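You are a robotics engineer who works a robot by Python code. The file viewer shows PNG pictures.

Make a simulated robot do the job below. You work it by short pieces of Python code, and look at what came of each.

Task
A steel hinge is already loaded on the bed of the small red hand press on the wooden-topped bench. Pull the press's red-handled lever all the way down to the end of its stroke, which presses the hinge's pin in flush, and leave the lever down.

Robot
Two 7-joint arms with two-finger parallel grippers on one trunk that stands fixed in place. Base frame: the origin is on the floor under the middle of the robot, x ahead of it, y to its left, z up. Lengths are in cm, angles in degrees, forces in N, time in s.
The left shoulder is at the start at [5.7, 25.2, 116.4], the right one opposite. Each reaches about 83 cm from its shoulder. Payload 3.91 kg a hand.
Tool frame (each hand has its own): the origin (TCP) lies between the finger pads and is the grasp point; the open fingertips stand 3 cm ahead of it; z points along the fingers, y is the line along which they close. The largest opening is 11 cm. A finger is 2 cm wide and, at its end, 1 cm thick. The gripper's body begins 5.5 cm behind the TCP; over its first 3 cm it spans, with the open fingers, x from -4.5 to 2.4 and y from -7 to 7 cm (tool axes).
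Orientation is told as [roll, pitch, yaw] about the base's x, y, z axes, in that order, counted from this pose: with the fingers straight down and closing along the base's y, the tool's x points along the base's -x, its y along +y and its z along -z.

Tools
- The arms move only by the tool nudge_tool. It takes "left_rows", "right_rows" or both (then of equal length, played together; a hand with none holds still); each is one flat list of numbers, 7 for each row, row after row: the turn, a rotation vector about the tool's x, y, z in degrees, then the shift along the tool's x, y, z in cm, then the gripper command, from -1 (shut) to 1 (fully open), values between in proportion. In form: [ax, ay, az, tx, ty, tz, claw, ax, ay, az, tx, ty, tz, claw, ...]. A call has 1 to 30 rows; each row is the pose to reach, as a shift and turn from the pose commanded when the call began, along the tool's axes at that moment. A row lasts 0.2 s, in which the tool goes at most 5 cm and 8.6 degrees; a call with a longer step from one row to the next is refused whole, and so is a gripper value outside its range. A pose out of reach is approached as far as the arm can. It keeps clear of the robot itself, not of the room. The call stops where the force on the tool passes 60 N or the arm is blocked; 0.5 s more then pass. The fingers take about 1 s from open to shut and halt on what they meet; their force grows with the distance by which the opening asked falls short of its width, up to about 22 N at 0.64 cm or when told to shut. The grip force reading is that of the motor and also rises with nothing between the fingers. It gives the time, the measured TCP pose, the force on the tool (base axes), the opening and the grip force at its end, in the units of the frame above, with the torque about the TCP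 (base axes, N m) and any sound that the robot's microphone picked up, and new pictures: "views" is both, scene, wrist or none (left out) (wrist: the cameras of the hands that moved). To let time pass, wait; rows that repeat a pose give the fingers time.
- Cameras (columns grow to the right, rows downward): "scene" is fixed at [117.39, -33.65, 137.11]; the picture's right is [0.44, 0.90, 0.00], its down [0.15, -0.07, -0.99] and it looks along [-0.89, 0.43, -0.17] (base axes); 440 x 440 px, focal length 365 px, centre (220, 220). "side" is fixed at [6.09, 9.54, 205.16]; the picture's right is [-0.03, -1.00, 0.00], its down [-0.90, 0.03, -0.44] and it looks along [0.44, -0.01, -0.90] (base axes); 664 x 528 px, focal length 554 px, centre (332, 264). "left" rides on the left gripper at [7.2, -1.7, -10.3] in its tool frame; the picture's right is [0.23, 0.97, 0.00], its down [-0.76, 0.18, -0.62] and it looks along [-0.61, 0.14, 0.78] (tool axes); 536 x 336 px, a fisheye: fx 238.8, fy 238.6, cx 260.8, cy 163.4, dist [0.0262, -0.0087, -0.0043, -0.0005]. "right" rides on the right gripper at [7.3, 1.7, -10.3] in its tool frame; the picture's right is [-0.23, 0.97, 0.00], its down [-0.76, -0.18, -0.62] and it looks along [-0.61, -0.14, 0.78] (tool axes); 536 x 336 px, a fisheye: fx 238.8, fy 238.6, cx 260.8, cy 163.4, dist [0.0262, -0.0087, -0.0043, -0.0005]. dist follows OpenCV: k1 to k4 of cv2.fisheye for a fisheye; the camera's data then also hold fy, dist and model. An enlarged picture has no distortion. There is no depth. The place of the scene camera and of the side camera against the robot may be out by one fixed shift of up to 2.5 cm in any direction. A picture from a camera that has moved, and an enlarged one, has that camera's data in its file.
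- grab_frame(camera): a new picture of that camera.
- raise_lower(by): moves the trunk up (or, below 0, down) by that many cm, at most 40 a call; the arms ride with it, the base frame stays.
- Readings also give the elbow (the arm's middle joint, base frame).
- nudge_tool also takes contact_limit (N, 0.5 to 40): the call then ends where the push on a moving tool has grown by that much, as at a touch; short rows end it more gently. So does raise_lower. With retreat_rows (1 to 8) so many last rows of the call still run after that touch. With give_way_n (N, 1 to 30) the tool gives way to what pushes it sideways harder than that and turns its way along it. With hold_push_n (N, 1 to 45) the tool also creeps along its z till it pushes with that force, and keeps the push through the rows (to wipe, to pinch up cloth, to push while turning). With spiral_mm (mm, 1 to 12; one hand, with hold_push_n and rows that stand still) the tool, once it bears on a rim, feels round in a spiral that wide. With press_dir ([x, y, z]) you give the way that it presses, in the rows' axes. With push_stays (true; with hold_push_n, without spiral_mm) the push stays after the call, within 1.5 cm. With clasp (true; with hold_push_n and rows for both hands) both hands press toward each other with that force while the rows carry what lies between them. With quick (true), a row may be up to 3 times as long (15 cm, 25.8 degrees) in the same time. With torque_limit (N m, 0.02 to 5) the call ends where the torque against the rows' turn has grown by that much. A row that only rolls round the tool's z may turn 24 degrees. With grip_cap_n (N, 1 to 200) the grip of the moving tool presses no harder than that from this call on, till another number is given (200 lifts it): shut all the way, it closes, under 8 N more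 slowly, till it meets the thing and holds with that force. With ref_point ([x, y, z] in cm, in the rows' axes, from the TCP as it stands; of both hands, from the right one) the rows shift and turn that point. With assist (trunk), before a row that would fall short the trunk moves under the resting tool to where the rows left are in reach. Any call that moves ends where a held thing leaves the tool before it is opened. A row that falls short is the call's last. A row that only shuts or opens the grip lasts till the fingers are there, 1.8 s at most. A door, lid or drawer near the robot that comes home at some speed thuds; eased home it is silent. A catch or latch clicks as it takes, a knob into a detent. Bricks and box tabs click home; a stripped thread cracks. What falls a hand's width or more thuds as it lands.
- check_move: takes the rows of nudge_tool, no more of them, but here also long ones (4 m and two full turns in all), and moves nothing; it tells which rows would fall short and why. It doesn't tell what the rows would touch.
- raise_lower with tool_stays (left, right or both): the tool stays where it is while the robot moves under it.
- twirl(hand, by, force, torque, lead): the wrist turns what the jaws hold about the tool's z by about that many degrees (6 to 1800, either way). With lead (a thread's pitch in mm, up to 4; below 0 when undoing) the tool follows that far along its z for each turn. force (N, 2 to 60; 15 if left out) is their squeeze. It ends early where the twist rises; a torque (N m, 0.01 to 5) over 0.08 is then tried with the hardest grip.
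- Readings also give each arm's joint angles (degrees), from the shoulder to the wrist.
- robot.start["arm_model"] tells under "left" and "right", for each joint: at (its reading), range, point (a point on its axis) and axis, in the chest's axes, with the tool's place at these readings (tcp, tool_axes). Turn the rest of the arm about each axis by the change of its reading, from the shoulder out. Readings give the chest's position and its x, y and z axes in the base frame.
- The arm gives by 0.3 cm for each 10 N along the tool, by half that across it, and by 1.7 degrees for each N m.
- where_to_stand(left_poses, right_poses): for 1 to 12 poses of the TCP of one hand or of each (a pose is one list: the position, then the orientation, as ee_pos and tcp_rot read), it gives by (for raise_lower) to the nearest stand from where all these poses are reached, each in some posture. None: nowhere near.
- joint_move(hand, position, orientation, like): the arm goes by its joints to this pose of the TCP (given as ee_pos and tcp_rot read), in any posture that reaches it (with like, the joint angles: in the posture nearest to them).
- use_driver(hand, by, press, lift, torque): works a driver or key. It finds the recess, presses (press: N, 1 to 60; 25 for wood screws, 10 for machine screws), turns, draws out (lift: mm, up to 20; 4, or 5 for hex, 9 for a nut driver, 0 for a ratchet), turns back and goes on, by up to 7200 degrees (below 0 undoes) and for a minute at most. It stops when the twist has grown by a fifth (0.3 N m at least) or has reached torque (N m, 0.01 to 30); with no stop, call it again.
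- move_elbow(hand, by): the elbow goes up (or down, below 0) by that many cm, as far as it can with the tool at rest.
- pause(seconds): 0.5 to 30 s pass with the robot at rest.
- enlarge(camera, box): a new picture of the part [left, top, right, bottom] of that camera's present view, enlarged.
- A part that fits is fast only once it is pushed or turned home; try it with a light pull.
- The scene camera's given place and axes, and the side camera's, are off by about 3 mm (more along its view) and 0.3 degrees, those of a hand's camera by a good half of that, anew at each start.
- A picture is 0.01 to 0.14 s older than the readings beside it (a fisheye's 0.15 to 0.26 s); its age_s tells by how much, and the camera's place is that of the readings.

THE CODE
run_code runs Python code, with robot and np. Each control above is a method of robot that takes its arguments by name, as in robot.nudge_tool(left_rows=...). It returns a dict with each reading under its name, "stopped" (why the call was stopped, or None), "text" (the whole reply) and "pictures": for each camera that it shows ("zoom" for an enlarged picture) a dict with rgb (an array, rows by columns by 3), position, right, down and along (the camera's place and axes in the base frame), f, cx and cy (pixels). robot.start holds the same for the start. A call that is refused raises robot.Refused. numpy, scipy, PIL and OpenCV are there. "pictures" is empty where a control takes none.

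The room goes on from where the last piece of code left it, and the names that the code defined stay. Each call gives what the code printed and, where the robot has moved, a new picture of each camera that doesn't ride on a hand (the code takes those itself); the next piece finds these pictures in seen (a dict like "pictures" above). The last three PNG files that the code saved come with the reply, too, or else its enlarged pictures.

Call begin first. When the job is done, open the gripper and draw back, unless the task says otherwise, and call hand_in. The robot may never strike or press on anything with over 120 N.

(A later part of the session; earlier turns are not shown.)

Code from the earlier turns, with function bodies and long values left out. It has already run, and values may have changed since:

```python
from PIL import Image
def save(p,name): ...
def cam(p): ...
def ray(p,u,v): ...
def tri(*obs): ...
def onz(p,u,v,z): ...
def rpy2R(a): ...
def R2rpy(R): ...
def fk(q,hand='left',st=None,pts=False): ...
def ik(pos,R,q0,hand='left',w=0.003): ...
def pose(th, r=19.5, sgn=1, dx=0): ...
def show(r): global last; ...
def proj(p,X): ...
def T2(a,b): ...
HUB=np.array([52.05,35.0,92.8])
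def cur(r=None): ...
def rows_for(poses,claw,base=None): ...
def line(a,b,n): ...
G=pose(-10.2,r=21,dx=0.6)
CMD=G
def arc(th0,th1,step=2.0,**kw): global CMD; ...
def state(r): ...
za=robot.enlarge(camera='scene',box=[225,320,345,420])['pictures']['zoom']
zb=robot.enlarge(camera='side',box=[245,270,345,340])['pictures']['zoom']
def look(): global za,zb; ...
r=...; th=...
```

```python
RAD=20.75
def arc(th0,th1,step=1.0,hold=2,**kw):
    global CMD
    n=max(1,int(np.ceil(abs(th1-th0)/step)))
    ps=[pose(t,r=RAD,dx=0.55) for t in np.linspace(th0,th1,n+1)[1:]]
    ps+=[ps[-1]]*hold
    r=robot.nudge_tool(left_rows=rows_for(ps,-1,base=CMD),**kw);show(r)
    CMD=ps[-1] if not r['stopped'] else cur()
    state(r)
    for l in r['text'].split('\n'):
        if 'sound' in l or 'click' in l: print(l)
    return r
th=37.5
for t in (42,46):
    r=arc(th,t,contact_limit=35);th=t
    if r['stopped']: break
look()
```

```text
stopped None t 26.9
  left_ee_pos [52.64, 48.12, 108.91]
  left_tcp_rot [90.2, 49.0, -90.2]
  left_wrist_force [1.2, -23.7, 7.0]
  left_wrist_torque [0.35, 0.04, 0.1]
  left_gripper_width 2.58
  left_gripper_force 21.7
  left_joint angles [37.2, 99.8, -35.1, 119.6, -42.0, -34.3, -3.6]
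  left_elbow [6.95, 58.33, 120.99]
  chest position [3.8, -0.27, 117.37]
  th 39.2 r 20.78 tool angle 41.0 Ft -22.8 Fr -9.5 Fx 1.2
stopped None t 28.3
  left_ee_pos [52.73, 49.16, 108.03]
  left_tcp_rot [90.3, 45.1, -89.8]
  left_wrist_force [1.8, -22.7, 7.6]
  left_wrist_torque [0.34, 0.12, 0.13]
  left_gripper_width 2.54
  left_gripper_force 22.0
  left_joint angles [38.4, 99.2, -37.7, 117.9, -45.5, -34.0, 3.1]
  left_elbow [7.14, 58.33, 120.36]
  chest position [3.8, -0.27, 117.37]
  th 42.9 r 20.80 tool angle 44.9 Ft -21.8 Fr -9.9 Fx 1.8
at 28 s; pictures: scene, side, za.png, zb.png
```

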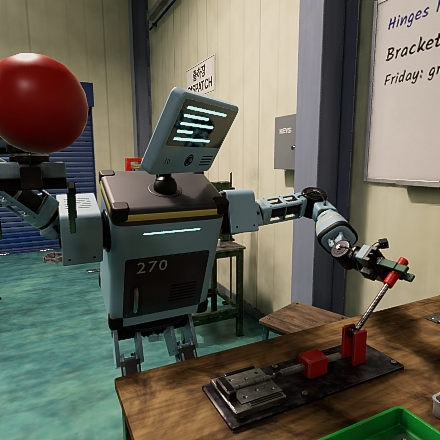

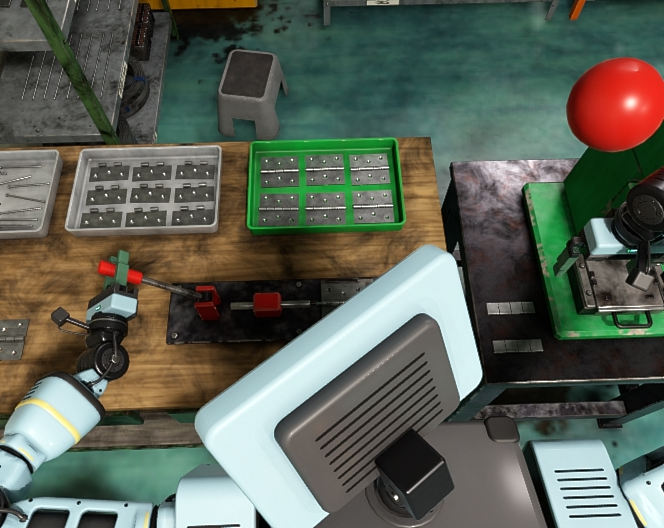

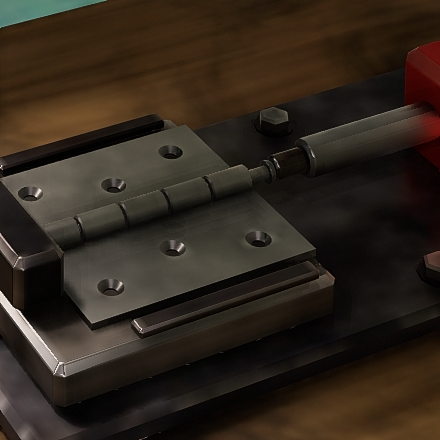

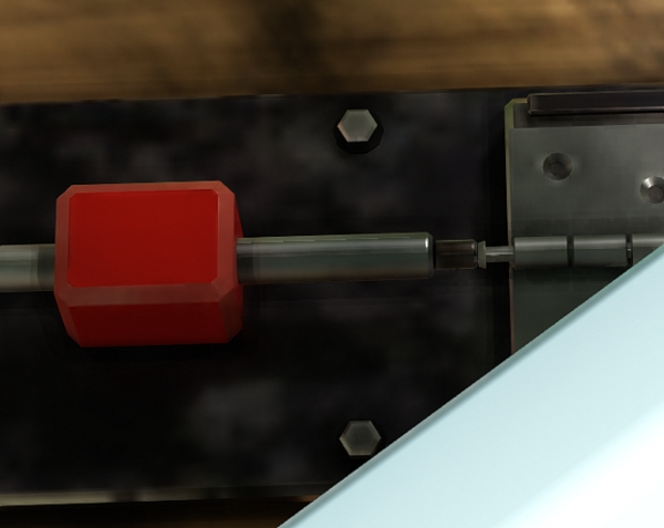

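```python
RAD=20.6
for t in (50,54,58):
    r=arc(th,t,contact_limit=15);th=t
    if r['stopped']: break
look()
```

```text
stopped None t 29.7
  left_ee_pos [52.59, 50.16, 106.98]
  left_tcp_rot [90.4, 41.0, -90.0]
  left_wrist_force [1.5, -21.3, 11.2]
  left_wrist_torque [0.34, 0.09, 0.03]
  left_gripper_width 2.54
  left_gripper_force 22.1
  left_joint angles [39.3, 98.4, -40.0, 115.9, -49.8, -33.7, 10.7]
  left_elbow [6.79, 58.36, 120.22]
  chest position [3.77, -0.26, 117.37]
  th 46.9 r 20.76 tool angle 49.0 Ft -22.7 Fr -7.9 Fx 1.5
stopped None t 31.1
  left_ee_pos [52.77, 51.09, 105.89]
  left_tcp_rot [90.5, 37.1, -89.8]
  left_wrist_force [1.7, -20.9, 11.3]
  left_wrist_torque [0.28, 0.13, 0.12]
  left_gripper_width 2.54
  left_gripper_force 22.2
  left_joint angles [39.8, 97.6, -42.0, 113.8, -53.9, -33.6, 18.1]
  left_elbow [7.12, 58.36, 119.54]
  chest position [3.76, -0.26, 117.37]
  th 50.9 r 20.74 tool angle 52.9 Ft -22.0 Fr -9.1 Fx 1.7
stopped None t 32.5
  left_ee_pos [52.7, 51.89, 104.78]
  left_tcp_rot [90.5, 33.1, -89.8]
  left_wrist_force [0.3, -20.8, 12.7]
  left_wrist_torque [0.45, 0.1, 0.06]
  left_gripper_width 2.54
  left_gripper_force 21.8
  left_joint angles [40.0, 96.6, -43.5, 111.9, -57.5, -33.7, 25.0]
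  left_elbow [7.17, 58.64, 119.05]
  chest position [3.71, -0.43, 117.36]
  th 54.7 r 20.71 tool angle 56.9 Ft -22.4 Fr -9.6 Fx 0.3
at 33 s; pictures: scene, side, za.png, zb.png
```

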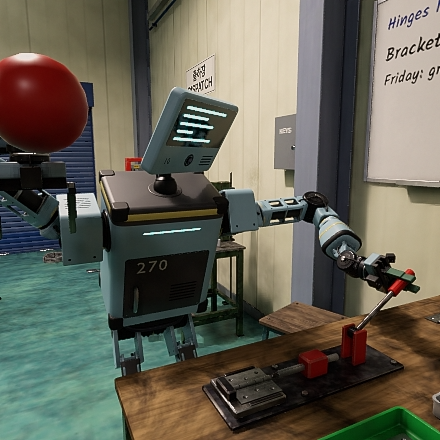

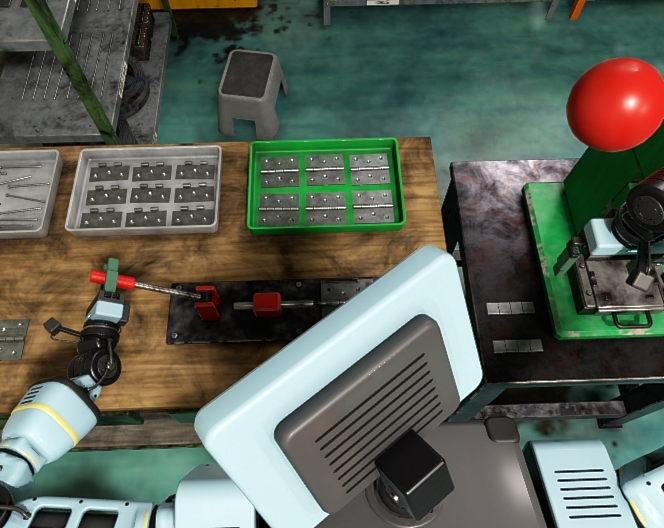

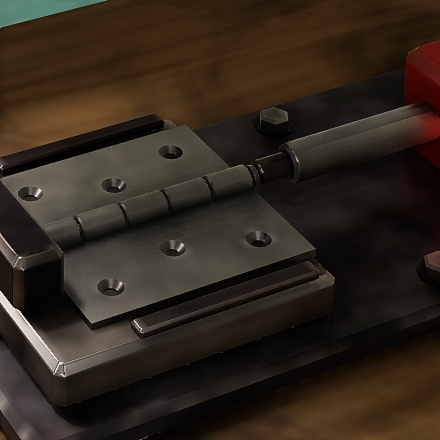

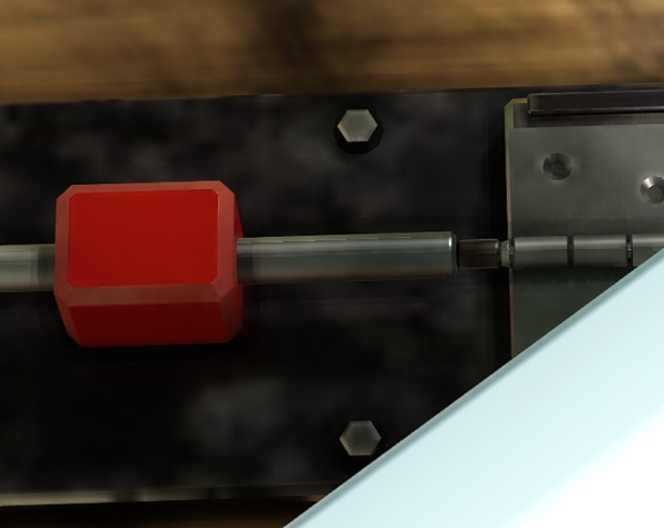

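```python
RAD=20.5
for t in (60,62,64,66):
    r=arc(th,t,step=0.5,contact_limit=15);th=t
    if r['stopped'] or np.linalg.norm(r['left_wrist_force'])>36: break
look()
```

```text
stopped None t 33.9
  left_ee_pos [52.75, 52.24, 104.07]
  left_tcp_rot [90.5, 31.0, -89.6]
  left_wrist_force [1.5, -18.4, 14.6]
  left_wrist_torque [0.37, 0.1, 0.05]
  left_gripper_width 2.54
  left_gripper_force 21.9
  left_joint angles [40.0, 96.1, -44.1, 111.1, -58.6, -33.9, 27.8]
  left_elbow [7.28, 58.62, 118.95]
  chest position [3.72, -0.42, 117.36]
  th 56.8 r 20.60 tool angle 59.0 Ft -22.3 Fr -7.4 Fx 1.5
stopped None t 35.3
  left_ee_pos [52.71, 52.54, 103.94]
  left_tcp_rot [90.8, 29.6, -89.9]
  left_wrist_force [0.9, -22.3, 18.1]
  left_wrist_torque [0.63, 0.18, 0.16]
  left_gripper_width 2.55
  left_gripper_force 21.7
  left_joint angles [40.0, 95.6, -44.6, 110.1, -60.8, -34.0, 31.2]
  left_elbow [7.54, 58.55, 118.23]
  chest position [3.68, -0.35, 117.52]
  th 57.6 r 20.78 tool angle 60.4 Ft -27.2 Fr -9.1 Fx 0.9
stopped None t 36.7
  left_ee_pos [52.58, 52.41, 103.81]
  left_tcp_rot [91.4, 27.8, -89.3]
  left_wrist_force [0.6, -29.1, 27.3]
  left_wrist_torque [0.65, 0.26, 0.19]
  left_gripper_width 2.69
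  left_gripper_force 21.6
  left_joint angles [40.0, 95.1, -44.8, 109.6, -61.3, -34.5, 33.2]
  left_elbow [7.3, 58.68, 117.86]
  chest position [3.68, -0.49, 117.35]
  th 57.7 r 20.60 tool angle 62.2 Ft -38.6 Fr -10.0 Fx 0.6
at 37 s; pictures: scene, side, za.png, zb.png
```

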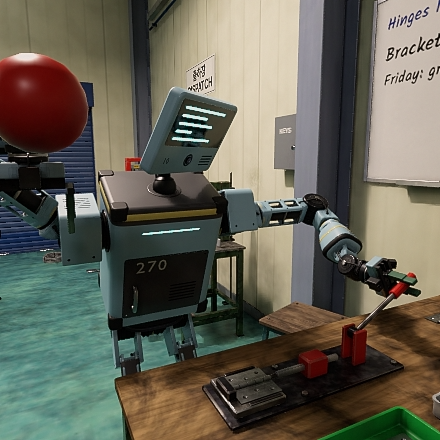

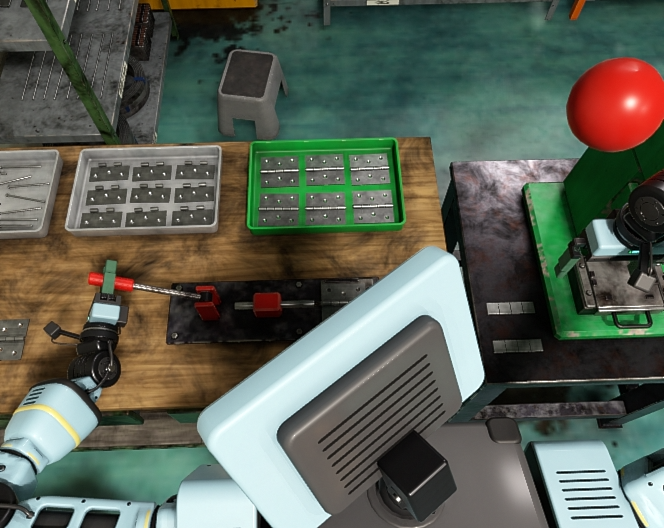

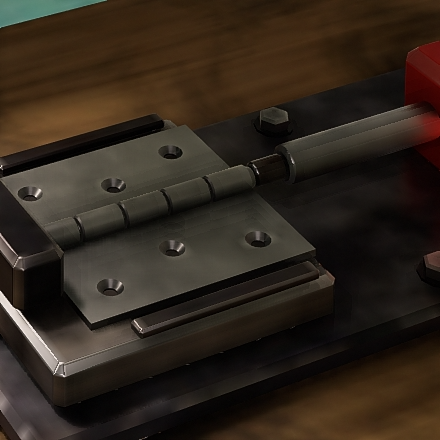

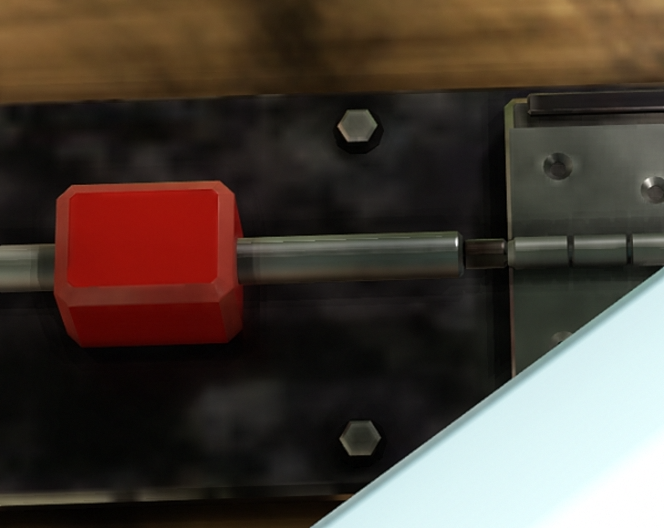

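```python
def lev(name):
    p=robot.enlarge(camera='scene',box=[340,260,425,345])['pictures']['zoom'];save(p,name);return p
def pin(name):
    p=robot.enlarge(camera='side',box=[285,285,345,325])['pictures']['zoom'];save(p,name);return p
l0=lev('l0.png');p0=pin('p0.png')
r=arc(th,th+1.5,step=0.3,hold=4,contact_limit=12);th+=1.5
l1=lev('l1.png');p1=pin('p1.png')
Image.fromarray(np.hstack([l0['rgb'],l1['rgb']]).astype(np.uint8)).save('lcmp.png')
Image.fromarray(np.vstack([p0['rgb'][100:400],p1['rgb'][100:400]]).astype(np.uint8)).save('pcmp.png')
```

```text
stopped None t 38.7
  left_ee_pos [52.71, 52.51, 103.48]
  left_tcp_rot [91.4, 26.1, -89.4]
  left_wrist_force [0.9, -32.8, 33.3]
  left_wrist_torque [0.67, 0.25, 0.28]
  left_gripper_width 3.05
  left_gripper_force 21.8
  left_joint angles [40.0, 94.7, -44.9, 109.2, -61.9, -34.5, 35.2]
  left_elbow [7.35, 58.75, 117.78]
  chest position [3.63, -0.73, 117.35]
  th 58.6 r 20.51 tool angle 63.9 Ft -45.5 Fr -10.7 Fx 0.9
at 40 s; pictures: scene, side, p1.png, lcmp.png, pcmp.png
```

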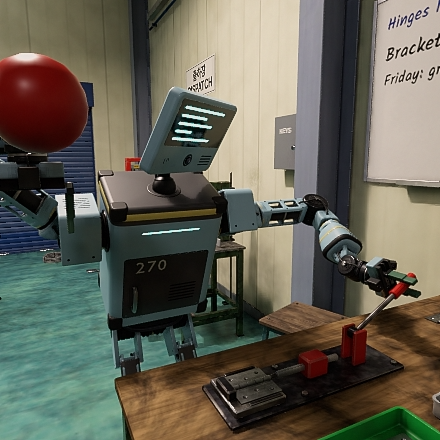

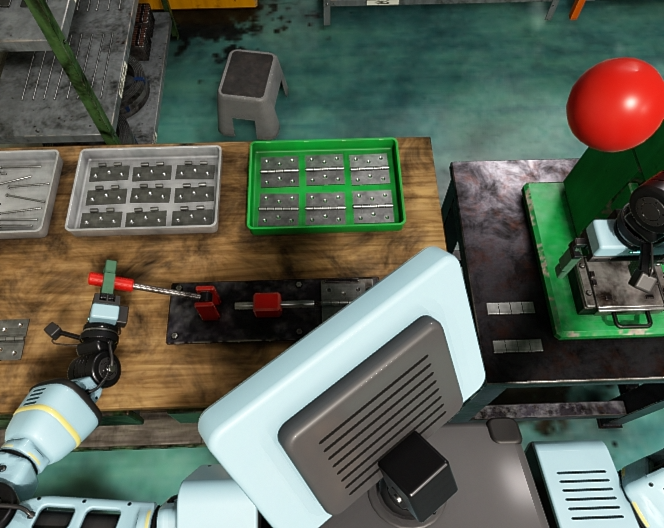

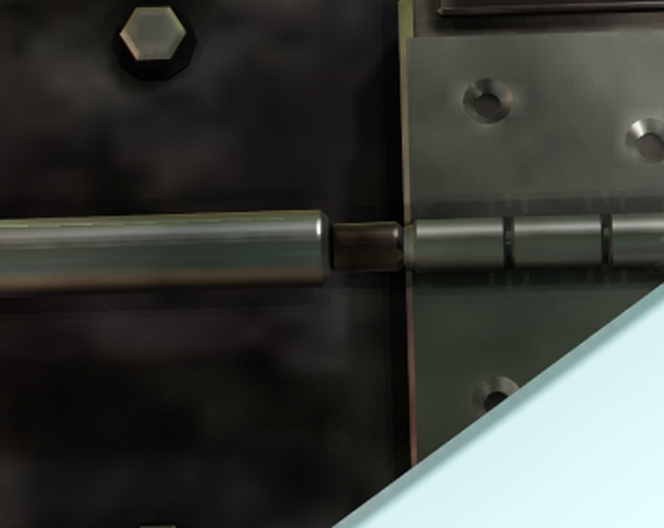

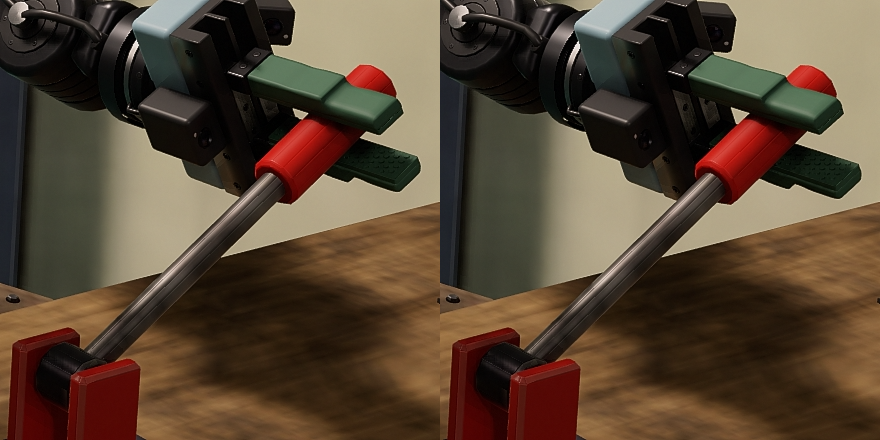

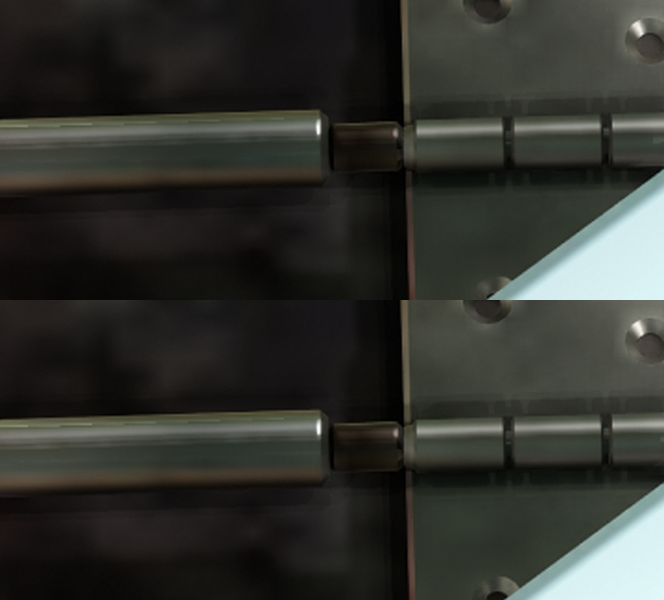

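```python
r=arc(th,60.5,step=1.0,hold=2);th=60.5
r=robot.nudge_tool(left_rows=[0,0,0,0,0,0,1]*5);show(r);state(r)
l2=lev('l2.png');p2=pin('p2.png')
Image.fromarray(np.hstack([l1['rgb'],l2['rgb']]).astype(np.uint8)).save('lcmp.png')
Image.fromarray(np.vstack([p1['rgb'][100:400],p2['rgb'][100:400]]).astype(np.uint8)).save('pcmp.png')
```

```text
stopped None t 43.0
  left_ee_pos [52.65, 52.44, 103.83]
  left_tcp_rot [90.6, 30.2, -89.5]
  left_wrist_force [-0.9, -17.1, 11.3]
  left_wrist_torque [0.28, 0.06, 0.02]
  left_gripper_width 2.58
  left_gripper_force 21.7
  left_joint angles [39.8, 95.8, -44.4, 110.6, -59.5, -34.2, 29.4]
  left_elbow [7.6, 58.35, 118.42]
  chest position [3.69, -0.37, 117.41]
  th 57.7 r 20.64 tool angle 59.8 Ft -18.7 Fr -8.4 Fx -0.9
stopped None t 46.0
  left_ee_pos [52.6, 52.38, 103.95]
  left_tcp_rot [91.0, 30.8, -89.3]
  left_wrist_force [0.0, 0.3, -0.2]
  left_wrist_torque [0.02, -0.01, 0.01]
  left_gripper_width 10.99
  left_gripper_force 0.1
  left_joint angles [39.8, 96.1, -44.1, 111.5, -58.6, -34.7, 27.7]
  left_elbow [7.29, 58.61, 118.75]
  chest position [3.76, -0.1, 117.42]
  th 57.3 r 20.65 tool angle 59.2 Ft 0.3 Fr 0.1 Fx 0.0
at 46 s; pictures: scene, side, p2.png, lcmp.png, pcmp.png
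```

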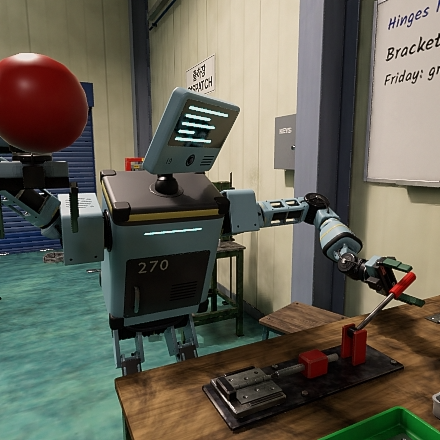

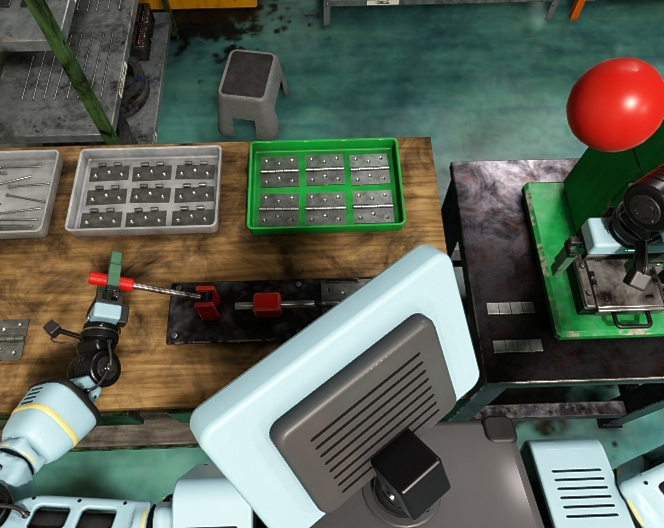

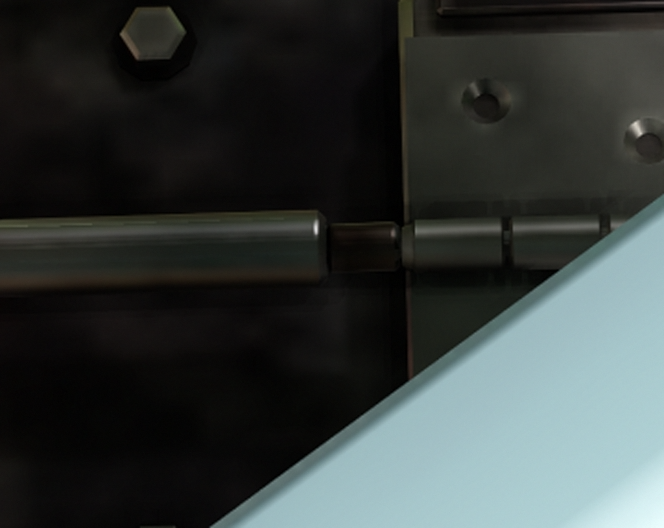

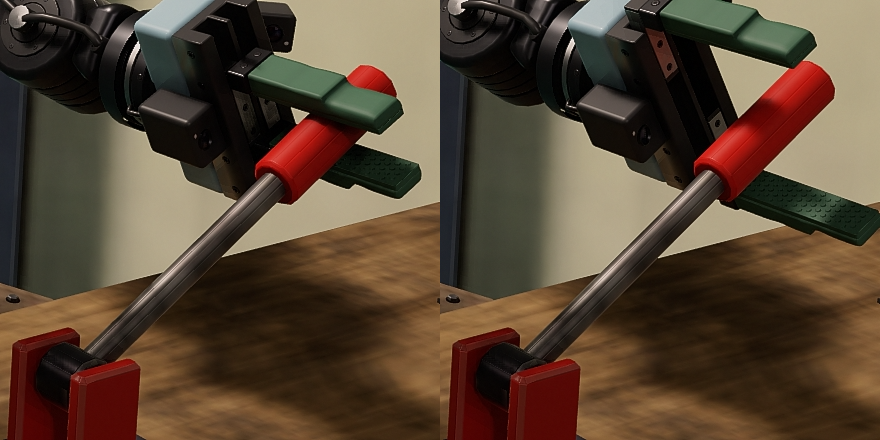

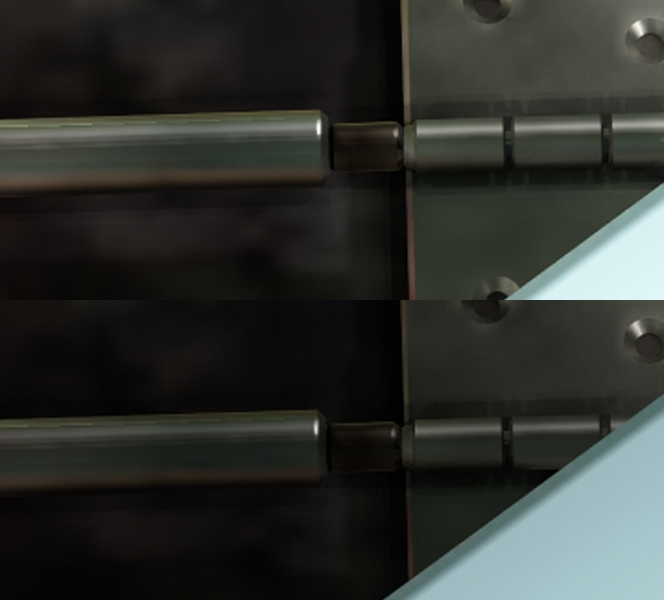

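```python
P,R=cur()
A=(P+np.array([-8,1.5,1.0]),R);B=(P+np.array([-8,3,16.]),R)
rows=rows_for(line((P,R),A,5)+line(A,B,8),1)
c=robot.check_move(left_rows=rows)['text'];print(c)
if 'every row' in c:
    r=robot.nudge_tool(left_rows=rows,contact_limit=8);show(r)
    r=robot.pause(seconds=4);last=r
    l3=lev('l3.png');p3=pin('p3.png')
    z=robot.enlarge(camera='scene',box=[195,230,440,440])['pictures']['zoom'];save(z,'z.png')
    Image.fromarray(np.hstack([l2['rgb'],l3['rgb']]).astype(np.uint8)).save('lcmp.png')
    Image.fromarray(np.vstack([p2['rgb'][100:400],p3['rgb'][100:400]]).astype(np.uint8)).save('pcmp.png')
```

```text
every row is in reach
stopped None t 55.7
  left_ee_pos [44.99, 56.65, 119.12]
  left_tcp_rot [89.9, 29.7, -89.9]
  left_wrist_force [0.6, -0.1, -0.1]
  left_wrist_torque [0.01, -0.01, 0.02]
  left_gripper_width 10.99
  left_gripper_force 0.0
  left_joint angles [47.2, 129.1, -51.0, 119.5, -70.1, -33.4, 64.7]
  left_elbow [-0.04, 52.82, 134.69]
  chest position [3.75, -0.11, 117.41]
at 60 s; pictures: scene, side, z.png, lcmp.png, pcmp.png
```

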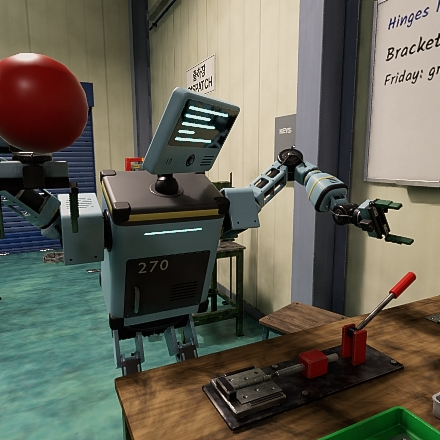

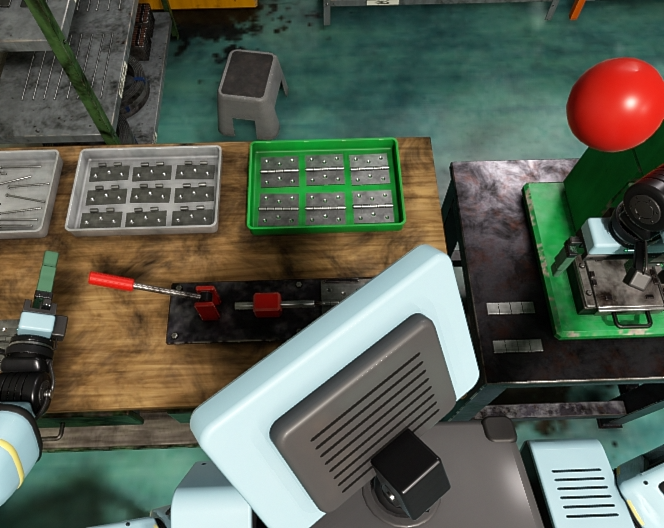

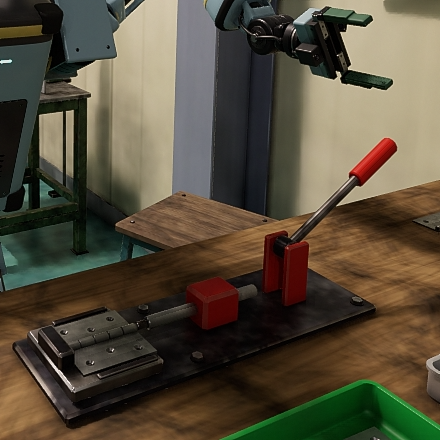

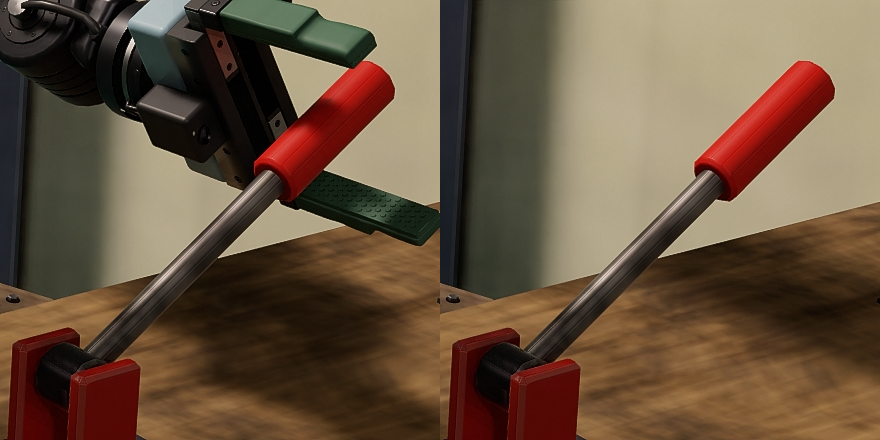

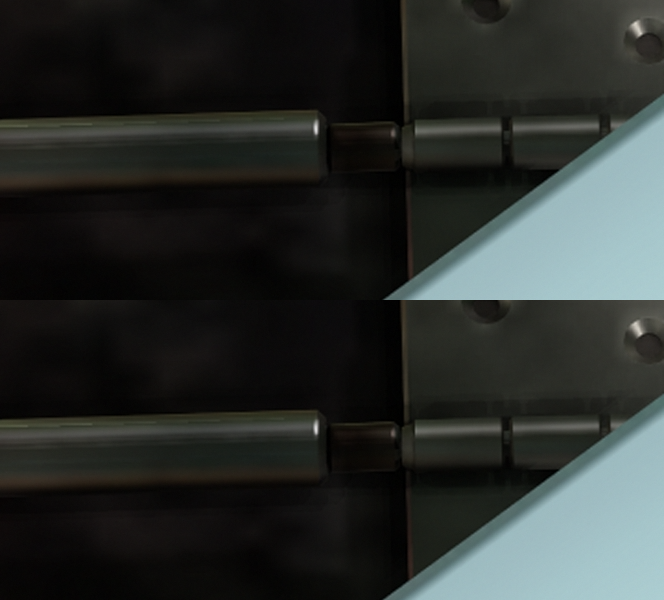

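Request:
hand_in()

```text
Handed in.
```

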